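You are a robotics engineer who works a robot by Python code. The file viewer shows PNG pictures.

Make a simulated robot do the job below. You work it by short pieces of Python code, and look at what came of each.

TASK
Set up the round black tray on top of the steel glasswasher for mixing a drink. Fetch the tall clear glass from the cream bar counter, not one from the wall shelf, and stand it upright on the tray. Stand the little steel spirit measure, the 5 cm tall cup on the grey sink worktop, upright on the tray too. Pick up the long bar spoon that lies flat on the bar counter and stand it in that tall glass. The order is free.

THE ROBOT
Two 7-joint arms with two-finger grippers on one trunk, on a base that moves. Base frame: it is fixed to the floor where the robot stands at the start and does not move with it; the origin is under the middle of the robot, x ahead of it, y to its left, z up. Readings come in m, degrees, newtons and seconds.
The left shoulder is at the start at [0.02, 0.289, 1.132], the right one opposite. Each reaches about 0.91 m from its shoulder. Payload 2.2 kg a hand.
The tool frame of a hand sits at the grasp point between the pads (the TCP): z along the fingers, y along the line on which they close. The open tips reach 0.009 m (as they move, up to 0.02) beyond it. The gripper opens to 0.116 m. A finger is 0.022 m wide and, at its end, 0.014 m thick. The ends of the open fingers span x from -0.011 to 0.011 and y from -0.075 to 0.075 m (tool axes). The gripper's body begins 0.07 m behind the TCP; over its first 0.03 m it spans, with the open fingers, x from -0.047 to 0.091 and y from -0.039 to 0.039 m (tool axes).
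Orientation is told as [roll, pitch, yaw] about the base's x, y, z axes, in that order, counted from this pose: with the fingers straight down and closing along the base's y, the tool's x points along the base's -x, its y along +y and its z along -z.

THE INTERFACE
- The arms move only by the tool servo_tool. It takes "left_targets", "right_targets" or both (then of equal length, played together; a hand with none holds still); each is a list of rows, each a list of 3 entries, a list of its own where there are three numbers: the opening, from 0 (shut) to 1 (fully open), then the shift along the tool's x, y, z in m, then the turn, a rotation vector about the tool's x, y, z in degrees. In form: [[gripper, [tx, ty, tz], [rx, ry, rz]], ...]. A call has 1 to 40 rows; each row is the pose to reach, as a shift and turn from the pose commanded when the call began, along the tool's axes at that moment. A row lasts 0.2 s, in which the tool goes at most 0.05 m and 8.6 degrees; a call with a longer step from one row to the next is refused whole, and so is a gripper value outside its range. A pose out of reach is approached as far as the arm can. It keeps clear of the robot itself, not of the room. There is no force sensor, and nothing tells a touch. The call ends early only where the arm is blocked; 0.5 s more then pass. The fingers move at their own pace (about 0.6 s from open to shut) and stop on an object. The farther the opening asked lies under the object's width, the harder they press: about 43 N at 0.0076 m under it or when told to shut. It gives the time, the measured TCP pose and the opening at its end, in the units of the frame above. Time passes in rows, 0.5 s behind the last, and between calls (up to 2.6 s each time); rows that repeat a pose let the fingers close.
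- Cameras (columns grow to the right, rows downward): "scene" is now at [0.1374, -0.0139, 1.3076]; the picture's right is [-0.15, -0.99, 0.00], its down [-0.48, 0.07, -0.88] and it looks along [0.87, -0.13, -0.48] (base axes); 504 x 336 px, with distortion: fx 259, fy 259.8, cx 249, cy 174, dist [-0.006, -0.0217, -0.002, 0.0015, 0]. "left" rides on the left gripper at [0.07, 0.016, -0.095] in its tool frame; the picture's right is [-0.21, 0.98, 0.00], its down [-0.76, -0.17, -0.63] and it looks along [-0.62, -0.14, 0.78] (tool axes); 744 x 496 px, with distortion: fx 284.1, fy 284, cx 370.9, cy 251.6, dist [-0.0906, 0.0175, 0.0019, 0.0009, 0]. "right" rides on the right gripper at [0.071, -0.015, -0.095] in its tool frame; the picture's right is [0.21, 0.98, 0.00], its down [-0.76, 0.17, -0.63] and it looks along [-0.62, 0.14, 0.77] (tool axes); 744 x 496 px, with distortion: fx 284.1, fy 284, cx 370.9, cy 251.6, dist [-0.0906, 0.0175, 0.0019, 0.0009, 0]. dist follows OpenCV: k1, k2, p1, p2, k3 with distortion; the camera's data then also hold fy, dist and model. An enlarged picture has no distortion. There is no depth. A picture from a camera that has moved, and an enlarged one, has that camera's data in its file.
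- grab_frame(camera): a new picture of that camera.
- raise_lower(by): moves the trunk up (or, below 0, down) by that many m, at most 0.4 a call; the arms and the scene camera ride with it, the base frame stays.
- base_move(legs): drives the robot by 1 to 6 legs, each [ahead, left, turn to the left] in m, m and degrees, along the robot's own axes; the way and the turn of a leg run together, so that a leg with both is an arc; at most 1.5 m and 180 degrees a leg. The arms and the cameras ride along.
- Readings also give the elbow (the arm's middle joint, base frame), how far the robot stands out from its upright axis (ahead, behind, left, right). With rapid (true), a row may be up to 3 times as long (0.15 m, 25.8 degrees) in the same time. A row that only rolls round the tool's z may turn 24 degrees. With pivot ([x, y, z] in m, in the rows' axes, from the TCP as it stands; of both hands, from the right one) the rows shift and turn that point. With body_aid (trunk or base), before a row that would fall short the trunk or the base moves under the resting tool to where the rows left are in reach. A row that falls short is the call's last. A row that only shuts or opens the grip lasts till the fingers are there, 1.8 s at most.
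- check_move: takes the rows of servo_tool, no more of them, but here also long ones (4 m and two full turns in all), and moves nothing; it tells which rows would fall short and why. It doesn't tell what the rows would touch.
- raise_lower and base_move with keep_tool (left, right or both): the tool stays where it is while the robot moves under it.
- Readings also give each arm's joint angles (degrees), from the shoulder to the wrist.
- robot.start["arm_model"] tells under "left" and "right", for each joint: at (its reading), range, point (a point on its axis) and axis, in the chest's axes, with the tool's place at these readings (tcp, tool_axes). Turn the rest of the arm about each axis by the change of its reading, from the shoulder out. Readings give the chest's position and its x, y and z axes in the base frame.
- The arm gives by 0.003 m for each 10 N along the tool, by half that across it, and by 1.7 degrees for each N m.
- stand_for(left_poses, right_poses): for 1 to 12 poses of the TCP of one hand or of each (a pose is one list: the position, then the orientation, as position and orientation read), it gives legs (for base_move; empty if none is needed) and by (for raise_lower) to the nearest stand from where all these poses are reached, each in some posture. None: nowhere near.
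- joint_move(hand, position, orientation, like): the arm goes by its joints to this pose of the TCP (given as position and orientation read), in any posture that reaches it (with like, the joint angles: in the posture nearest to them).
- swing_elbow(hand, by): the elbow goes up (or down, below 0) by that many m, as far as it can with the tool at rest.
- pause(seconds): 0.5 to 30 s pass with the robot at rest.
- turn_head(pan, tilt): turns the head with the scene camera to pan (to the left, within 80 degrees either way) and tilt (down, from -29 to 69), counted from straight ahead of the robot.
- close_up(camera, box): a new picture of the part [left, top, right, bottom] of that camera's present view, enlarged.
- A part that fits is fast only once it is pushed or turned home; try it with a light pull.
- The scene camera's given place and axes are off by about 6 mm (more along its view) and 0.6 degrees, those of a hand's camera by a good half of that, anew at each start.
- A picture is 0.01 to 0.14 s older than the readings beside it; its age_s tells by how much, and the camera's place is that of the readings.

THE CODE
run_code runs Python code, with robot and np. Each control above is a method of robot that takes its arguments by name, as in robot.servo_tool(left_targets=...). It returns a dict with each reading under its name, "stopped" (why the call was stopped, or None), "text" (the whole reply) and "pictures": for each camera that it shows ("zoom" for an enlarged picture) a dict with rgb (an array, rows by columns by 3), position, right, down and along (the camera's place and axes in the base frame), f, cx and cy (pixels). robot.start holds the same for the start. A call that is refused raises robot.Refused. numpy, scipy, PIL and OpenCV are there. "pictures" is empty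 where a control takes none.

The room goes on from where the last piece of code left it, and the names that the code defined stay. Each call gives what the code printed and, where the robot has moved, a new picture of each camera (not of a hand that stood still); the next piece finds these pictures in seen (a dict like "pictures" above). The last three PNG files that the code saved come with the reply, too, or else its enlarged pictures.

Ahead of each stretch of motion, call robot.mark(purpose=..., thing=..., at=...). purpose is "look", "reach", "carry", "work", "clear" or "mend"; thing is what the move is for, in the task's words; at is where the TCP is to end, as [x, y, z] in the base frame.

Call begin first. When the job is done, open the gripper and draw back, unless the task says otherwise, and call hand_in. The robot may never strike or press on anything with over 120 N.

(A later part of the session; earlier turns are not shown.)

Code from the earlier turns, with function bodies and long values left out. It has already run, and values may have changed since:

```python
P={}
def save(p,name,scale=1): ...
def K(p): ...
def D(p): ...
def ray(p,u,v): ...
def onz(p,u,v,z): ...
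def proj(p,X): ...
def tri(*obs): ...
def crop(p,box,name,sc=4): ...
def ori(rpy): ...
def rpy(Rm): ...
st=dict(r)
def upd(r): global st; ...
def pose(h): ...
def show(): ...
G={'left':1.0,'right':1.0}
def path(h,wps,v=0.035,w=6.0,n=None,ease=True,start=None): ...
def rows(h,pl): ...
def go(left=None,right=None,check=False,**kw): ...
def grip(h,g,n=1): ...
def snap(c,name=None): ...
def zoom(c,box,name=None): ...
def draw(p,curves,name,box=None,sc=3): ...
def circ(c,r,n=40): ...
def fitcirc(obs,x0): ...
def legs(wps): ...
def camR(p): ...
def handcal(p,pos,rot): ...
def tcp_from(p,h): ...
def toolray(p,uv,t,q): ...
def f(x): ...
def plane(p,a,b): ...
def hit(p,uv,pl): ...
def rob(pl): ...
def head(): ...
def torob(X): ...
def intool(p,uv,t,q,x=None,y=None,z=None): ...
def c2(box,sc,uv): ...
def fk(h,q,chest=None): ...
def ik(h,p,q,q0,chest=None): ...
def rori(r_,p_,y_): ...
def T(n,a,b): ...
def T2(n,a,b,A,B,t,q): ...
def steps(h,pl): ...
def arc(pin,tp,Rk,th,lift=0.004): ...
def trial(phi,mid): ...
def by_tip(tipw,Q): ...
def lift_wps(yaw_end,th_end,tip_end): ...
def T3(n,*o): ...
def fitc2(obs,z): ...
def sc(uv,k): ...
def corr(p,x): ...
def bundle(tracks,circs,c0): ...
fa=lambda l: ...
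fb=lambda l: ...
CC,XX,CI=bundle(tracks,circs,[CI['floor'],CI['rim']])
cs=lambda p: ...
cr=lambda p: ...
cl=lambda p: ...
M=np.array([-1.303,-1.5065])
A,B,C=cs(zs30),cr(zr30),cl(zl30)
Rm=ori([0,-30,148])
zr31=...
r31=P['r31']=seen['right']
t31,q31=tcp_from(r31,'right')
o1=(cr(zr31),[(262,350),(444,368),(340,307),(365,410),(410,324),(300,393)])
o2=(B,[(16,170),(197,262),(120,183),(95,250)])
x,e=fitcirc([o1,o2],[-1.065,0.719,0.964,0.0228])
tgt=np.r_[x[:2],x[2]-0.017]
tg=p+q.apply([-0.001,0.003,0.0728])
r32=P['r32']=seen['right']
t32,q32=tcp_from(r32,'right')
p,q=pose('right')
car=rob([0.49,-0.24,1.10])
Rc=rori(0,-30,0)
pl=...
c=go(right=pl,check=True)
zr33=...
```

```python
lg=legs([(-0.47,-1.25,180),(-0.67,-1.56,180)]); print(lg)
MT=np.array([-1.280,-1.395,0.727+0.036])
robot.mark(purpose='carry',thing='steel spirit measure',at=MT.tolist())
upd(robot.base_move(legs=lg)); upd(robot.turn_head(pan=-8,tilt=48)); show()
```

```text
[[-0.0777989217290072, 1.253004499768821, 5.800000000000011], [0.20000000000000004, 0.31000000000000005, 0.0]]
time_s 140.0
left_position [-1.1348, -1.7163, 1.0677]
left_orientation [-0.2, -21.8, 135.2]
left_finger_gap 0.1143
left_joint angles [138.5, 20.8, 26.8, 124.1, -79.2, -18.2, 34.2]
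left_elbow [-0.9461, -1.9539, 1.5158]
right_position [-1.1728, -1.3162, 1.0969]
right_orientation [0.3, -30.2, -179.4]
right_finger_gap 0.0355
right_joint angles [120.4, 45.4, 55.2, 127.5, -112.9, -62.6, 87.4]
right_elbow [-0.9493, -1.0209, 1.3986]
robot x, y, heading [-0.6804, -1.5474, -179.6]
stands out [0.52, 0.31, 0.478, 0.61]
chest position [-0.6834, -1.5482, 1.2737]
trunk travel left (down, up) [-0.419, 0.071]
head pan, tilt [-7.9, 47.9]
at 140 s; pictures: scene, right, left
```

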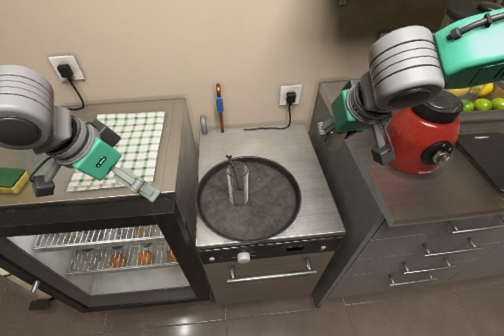

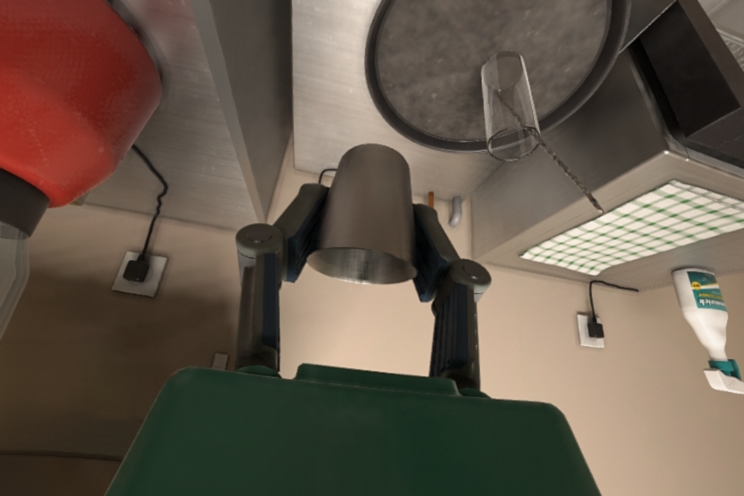

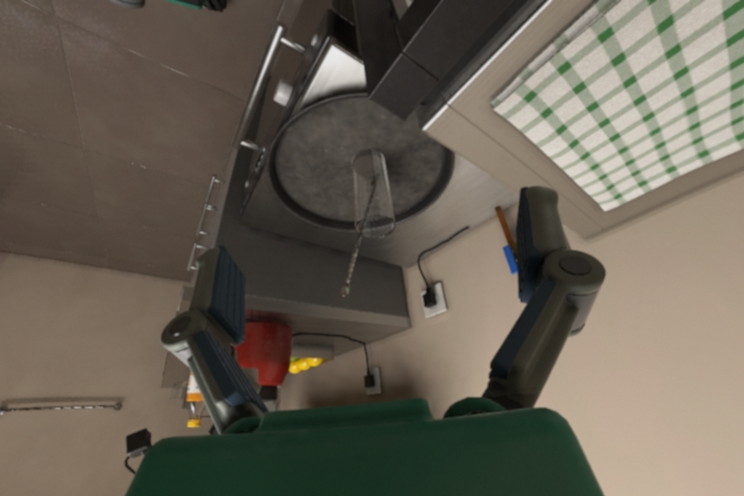

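```python
s34=P['s34']=seen['scene']; l34=P['l34']=seen['left']; r34=P['r34']=seen['right']
cv=[circ(CI['floor'][:3],CI['floor'][3],60),circ(CI['rim'][:3],CI['rim'][3],60),circ([-1.303,-1.5065,0.876],0.0315,16),circ([MT[0],MT[1],0.727],0.017,12)]
draw(cs(s34),cv,'a',(180,130,330,260),5); draw(cr(r34),cv,'b',(340,0,650,230),3)
T3('spoon top',(cr(r34),602,212),(cl(l34),344,296))
RM=rori(0,-30,10)
wp=[(np.array([-1.235,-1.365,0.97]),rori(0,-30,6),0.26),(MT+[0,0,0.09],RM,0.26),(MT+[0,0,0.025],RM,0.26)]
pl=path('right',wp,v=0.03); steps('right',pl); c=go(right=pl+[(MT,RM,0.26)],check=True)
qq=np.array(st['right_joint angles'])
for x in pl[::3]+[(MT,RM,0)]:
    qq,e=ik('right',x[0],x[1],qq); pts=fk('right',qq)[2]; print(qq.round(0),round(e,2),pts[3],pts[5])
```

```text
spoon top [-1.2283 -1.5307  1.0077] [0.0016 0.0016]
14 rows, max 0.0295 1.07
every row is in reach
[ 119.   44.   55.  126. -114.  -62.   87.] 0.0 [-0.9555 -1.0256  1.3938] [-1.0723 -1.3167  1.2694]
[ 110.   37.   54.  117. -121.  -56.   88.] 0.0 [-0.9961 -1.0605  1.3587] [-1.1067 -1.339   1.2035]
[ 100.   31.   53.  106. -126.  -50.   88.] 0.0 [-1.0272 -1.0983  1.3119] [-1.1413 -1.3587  1.1302]
[  90.   23.   52.   91. -129.  -43.   85.] 0.0 [-1.0464 -1.1402  1.2578] [-1.1754 -1.376   1.0537]
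[  81.   20.   52.   81. -135.  -38.   87.] 0.0 [-1.046  -1.1622  1.2014] [-1.1779 -1.3763  0.9764]
[  77.   18.   52.   75. -137.  -35.   87.] 0.0 [-1.0427 -1.1735  1.1762] [-1.1779 -1.3763  0.9428]
at 140 s; pictures: scene, a.png, b.png
```

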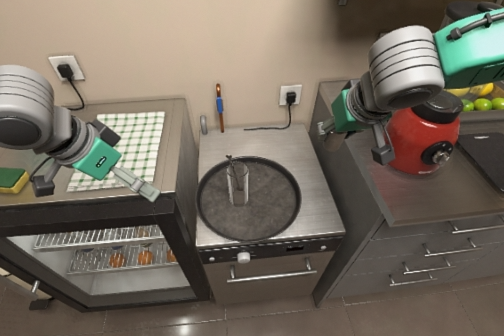

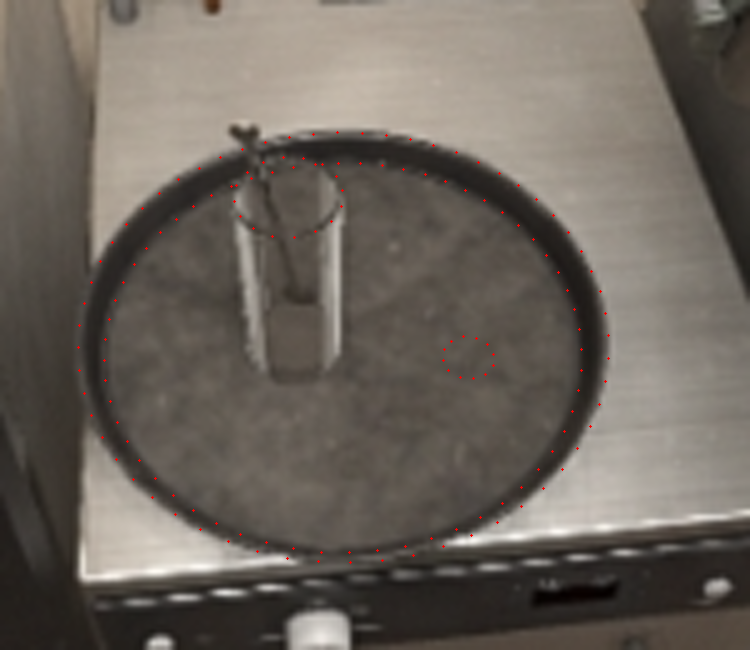

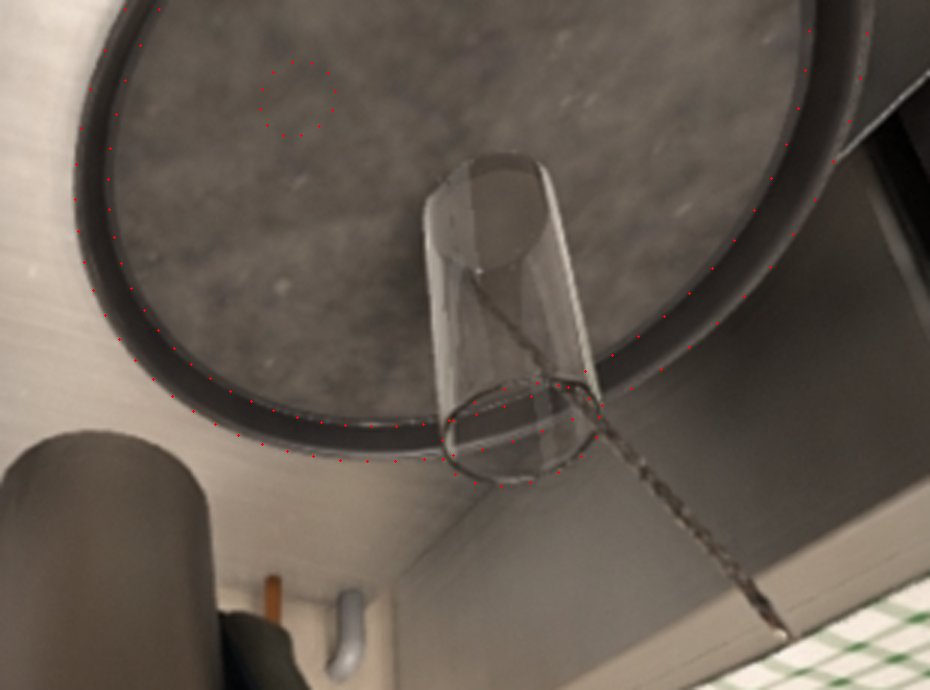

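```python
MT[2]=0.761
wp=[(np.array([-1.235,-1.365,0.97]),rori(0,-30,6),0.26),(MT+[0,0,0.09],RM,0.26),(MT+[0,0,0.014],RM,0.26)]
pl=path('right',wp,v=0.03)+[(MT+[0,0,d],RM,0.26) for d in (0.009,0.005,0.002,0.0)]
robot.mark(purpose='carry',thing='steel spirit measure',at=MT.tolist())
go(right=pl); show()
zr35=zoom('right',[260,110,480,300],'zr35'); zl35=zoom('left',[270,120,420,250],'zl35'); zs35=zoom('scene',[215,150,320,230],'zs35')
```

```text
time_s 143.8
left_position [-1.1354, -1.718, 1.0679]
left_orientation [-0.3, -21.9, 135.2]
left_finger_gap 0.1143
left_joint angles [138.9, 21.1, 27.1, 124.2, -78.5, -18.7, 33.5]
left_elbow [-0.945, -1.9569, 1.5125]
right_position [-1.2807, -1.3944, 0.7623]
right_orientation [0.2, -29.8, -169.6]
right_finger_gap 0.0355
right_joint angles [78.1, 18.2, 50.7, 77.0, -137.4, -35.5, 88.5]
right_elbow [-1.0432, -1.171, 1.1808]
robot x, y, heading [-0.6804, -1.5475, -179.6]
stands out [0.625, 0.31, 0.482, 0.463]
chest position [-0.6847, -1.5496, 1.2715]
trunk travel left (down, up) [-0.419, 0.071]
head pan, tilt [-7.9, 47.9]
at 144 s; pictures: scene, right, 183_zoom.png, 184_zoom.png, 185_zoom.png
```

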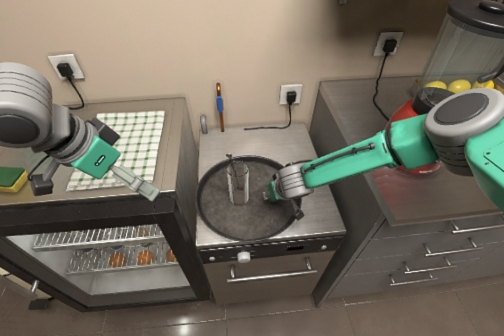

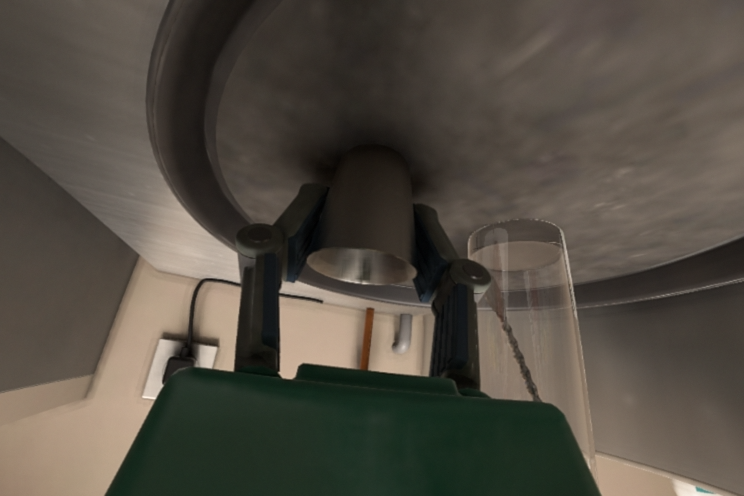

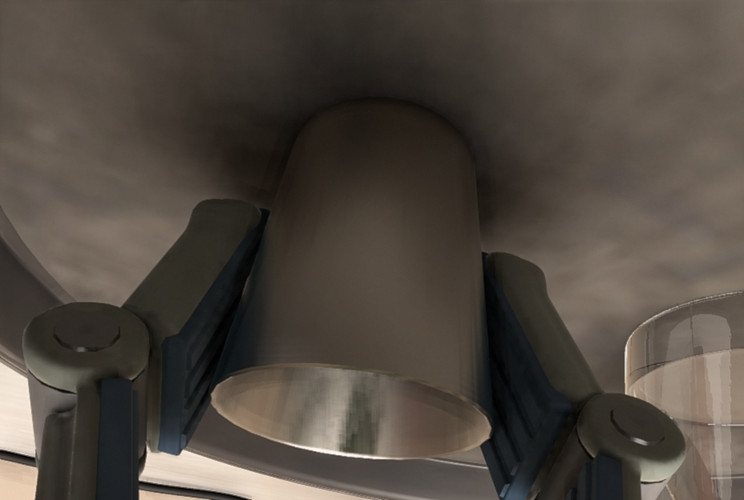

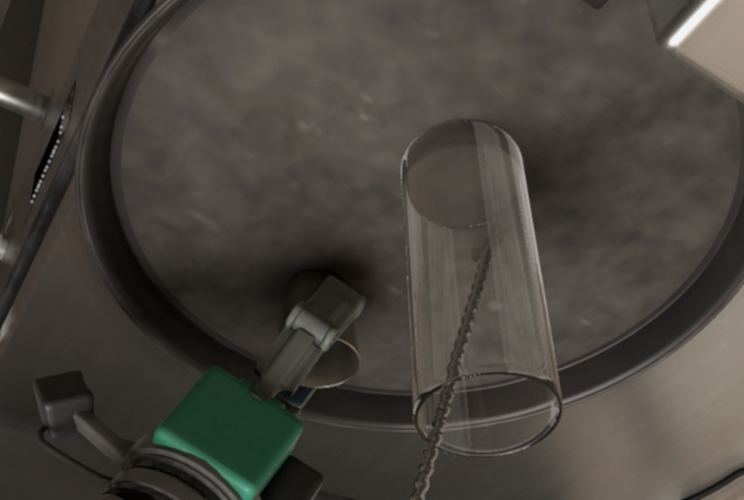

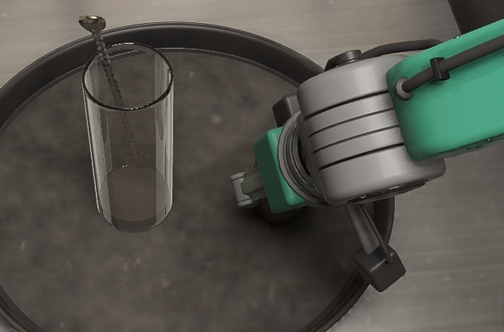

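```python
r35=P['r35']=seen['right']; t35,q35=tcp_from(r35,'right'); print(t35,'cup base z',t35[2]-0.036)
for z in (0.72,0.724,0.728): print(z,[round(float(np.linalg.norm(onz(cr(zr35),*uv,z)[:2]-M)),4) for uv in [(640,330),(690,303),(743,293)]], [round(float(np.linalg.norm(onz(cr(r35),*uv,z)[:2]-CI['floor'][:2])),4) for uv in [(250,0),(205,120),(225,200),(600,283),(743,238)]])
print(np.abs(zr35['rgb'][355:375,330:370].mean((1,2))).argmax(),np.abs(zr33['rgb'][355:375,330:370].mean((1,2))).argmax())
```

```text
[-1.2792 -1.3945  0.762 ] cup base z 0.7260391239516218
0.72 [0.0243, 0.0216, 0.0217] [0.1619, 0.1615, 0.1675, 0.1839, 0.1713]
0.724 [0.0268, 0.0287, 0.0294] [0.1621, 0.1603, 0.163, 0.1701, 0.1626]
0.728 [0.0315, 0.0361, 0.0371] [0.1625, 0.1592, 0.1589, 0.1564, 0.1543]
17 15
at 144 s; pictures: none, as the robot has not moved
```

```python
p,q=pose('right'); rr_=rob([0.44,-0.23,1.08]); Rr_=rori(0,-22,10)
pl=[(p,q,g) for g in (0.33,0.4,0.5,0.56,0.56,0.56)]; G['right']=0.56
pl+=path('right',[(p+q.apply([0,0,-0.09]),q,0.56),(rr_,Rr_,1.0)],v=0.03); steps('right',pl)
c=go(right=pl,check=True)
if 'every row' in c['text']:
    robot.mark(purpose='clear',thing='steel spirit measure',at=rr_.tolist())
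    go(right=pl); show()
    zs36=zoom('scene',[185,140,320,245],'zs36'); zl36=zoom('left',[255,85,475,305],'zl36'); save(zs36,'a',2); save(zl36,'b')
```

```text
21 rows, max 0.0279 0.79
every row is in reach
time_s 149.1
left_position [-1.1348, -1.7167, 1.0665]
left_orientation [-0.2, -21.8, 135.2]
left_finger_gap 0.1143
left_joint angles [138.5, 20.7, 26.8, 124.0, -79.0, -18.2, 34.0]
left_elbow [-0.9456, -1.9566, 1.5165]
right_position [-1.1193, -1.3202, 1.0781]
right_orientation [-0.2, -22.2, -169.5]
right_finger_gap 0.113
right_joint angles [121.5, 47.5, 53.4, 132.6, -105.9, -60.5, 77.3]
right_elbow [-0.9407, -1.0095, 1.3983]
robot x, y, heading [-0.6803, -1.5475, -179.6]
stands out [0.52, 0.31, 0.478, 0.621]
chest position [-0.6842, -1.5469, 1.2746]
trunk travel left (down, up) [-0.419, 0.071]
head pan, tilt [-7.9, 47.9]
at 149 s; pictures: scene, right, a.png, b.png
```

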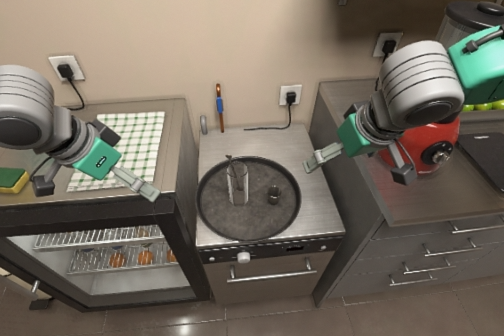

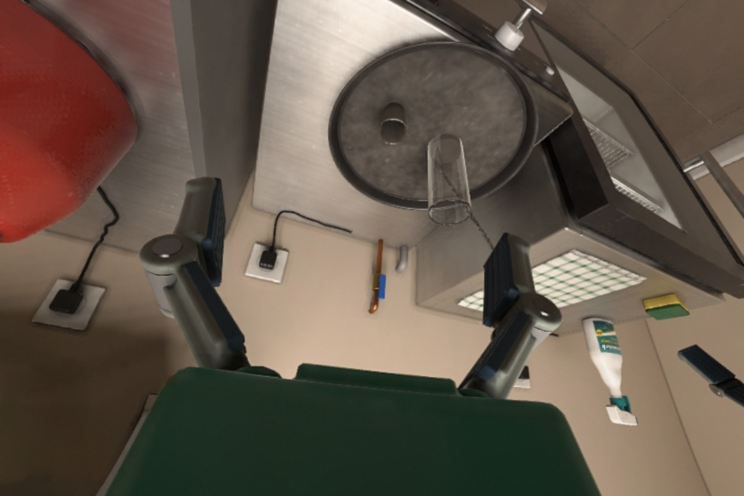

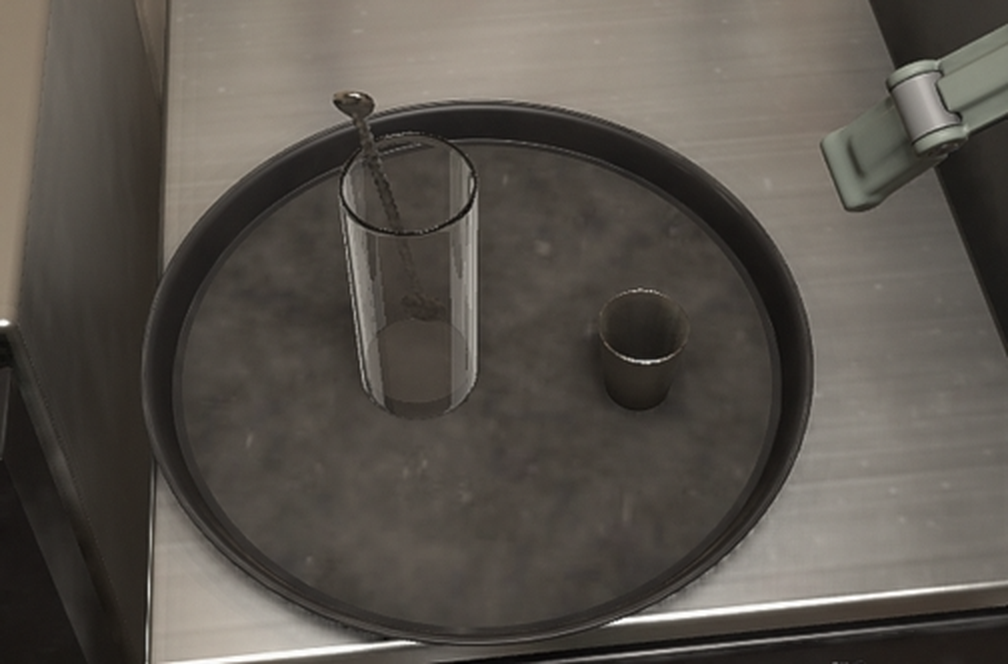

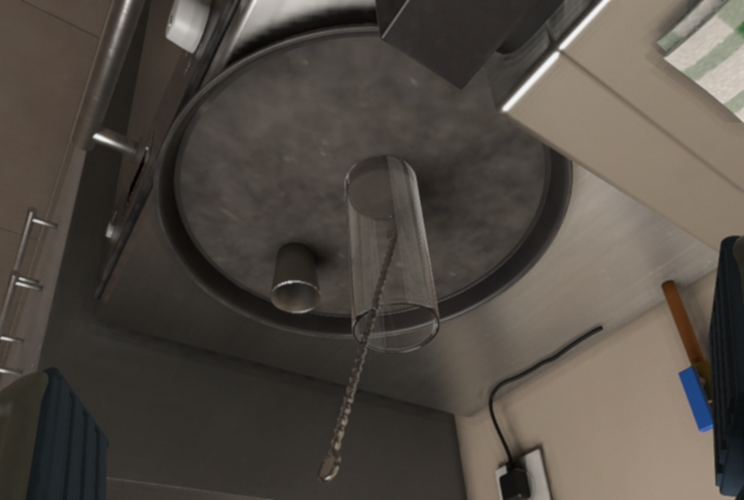

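Request:
hand_in()

```text
Handed in.
```

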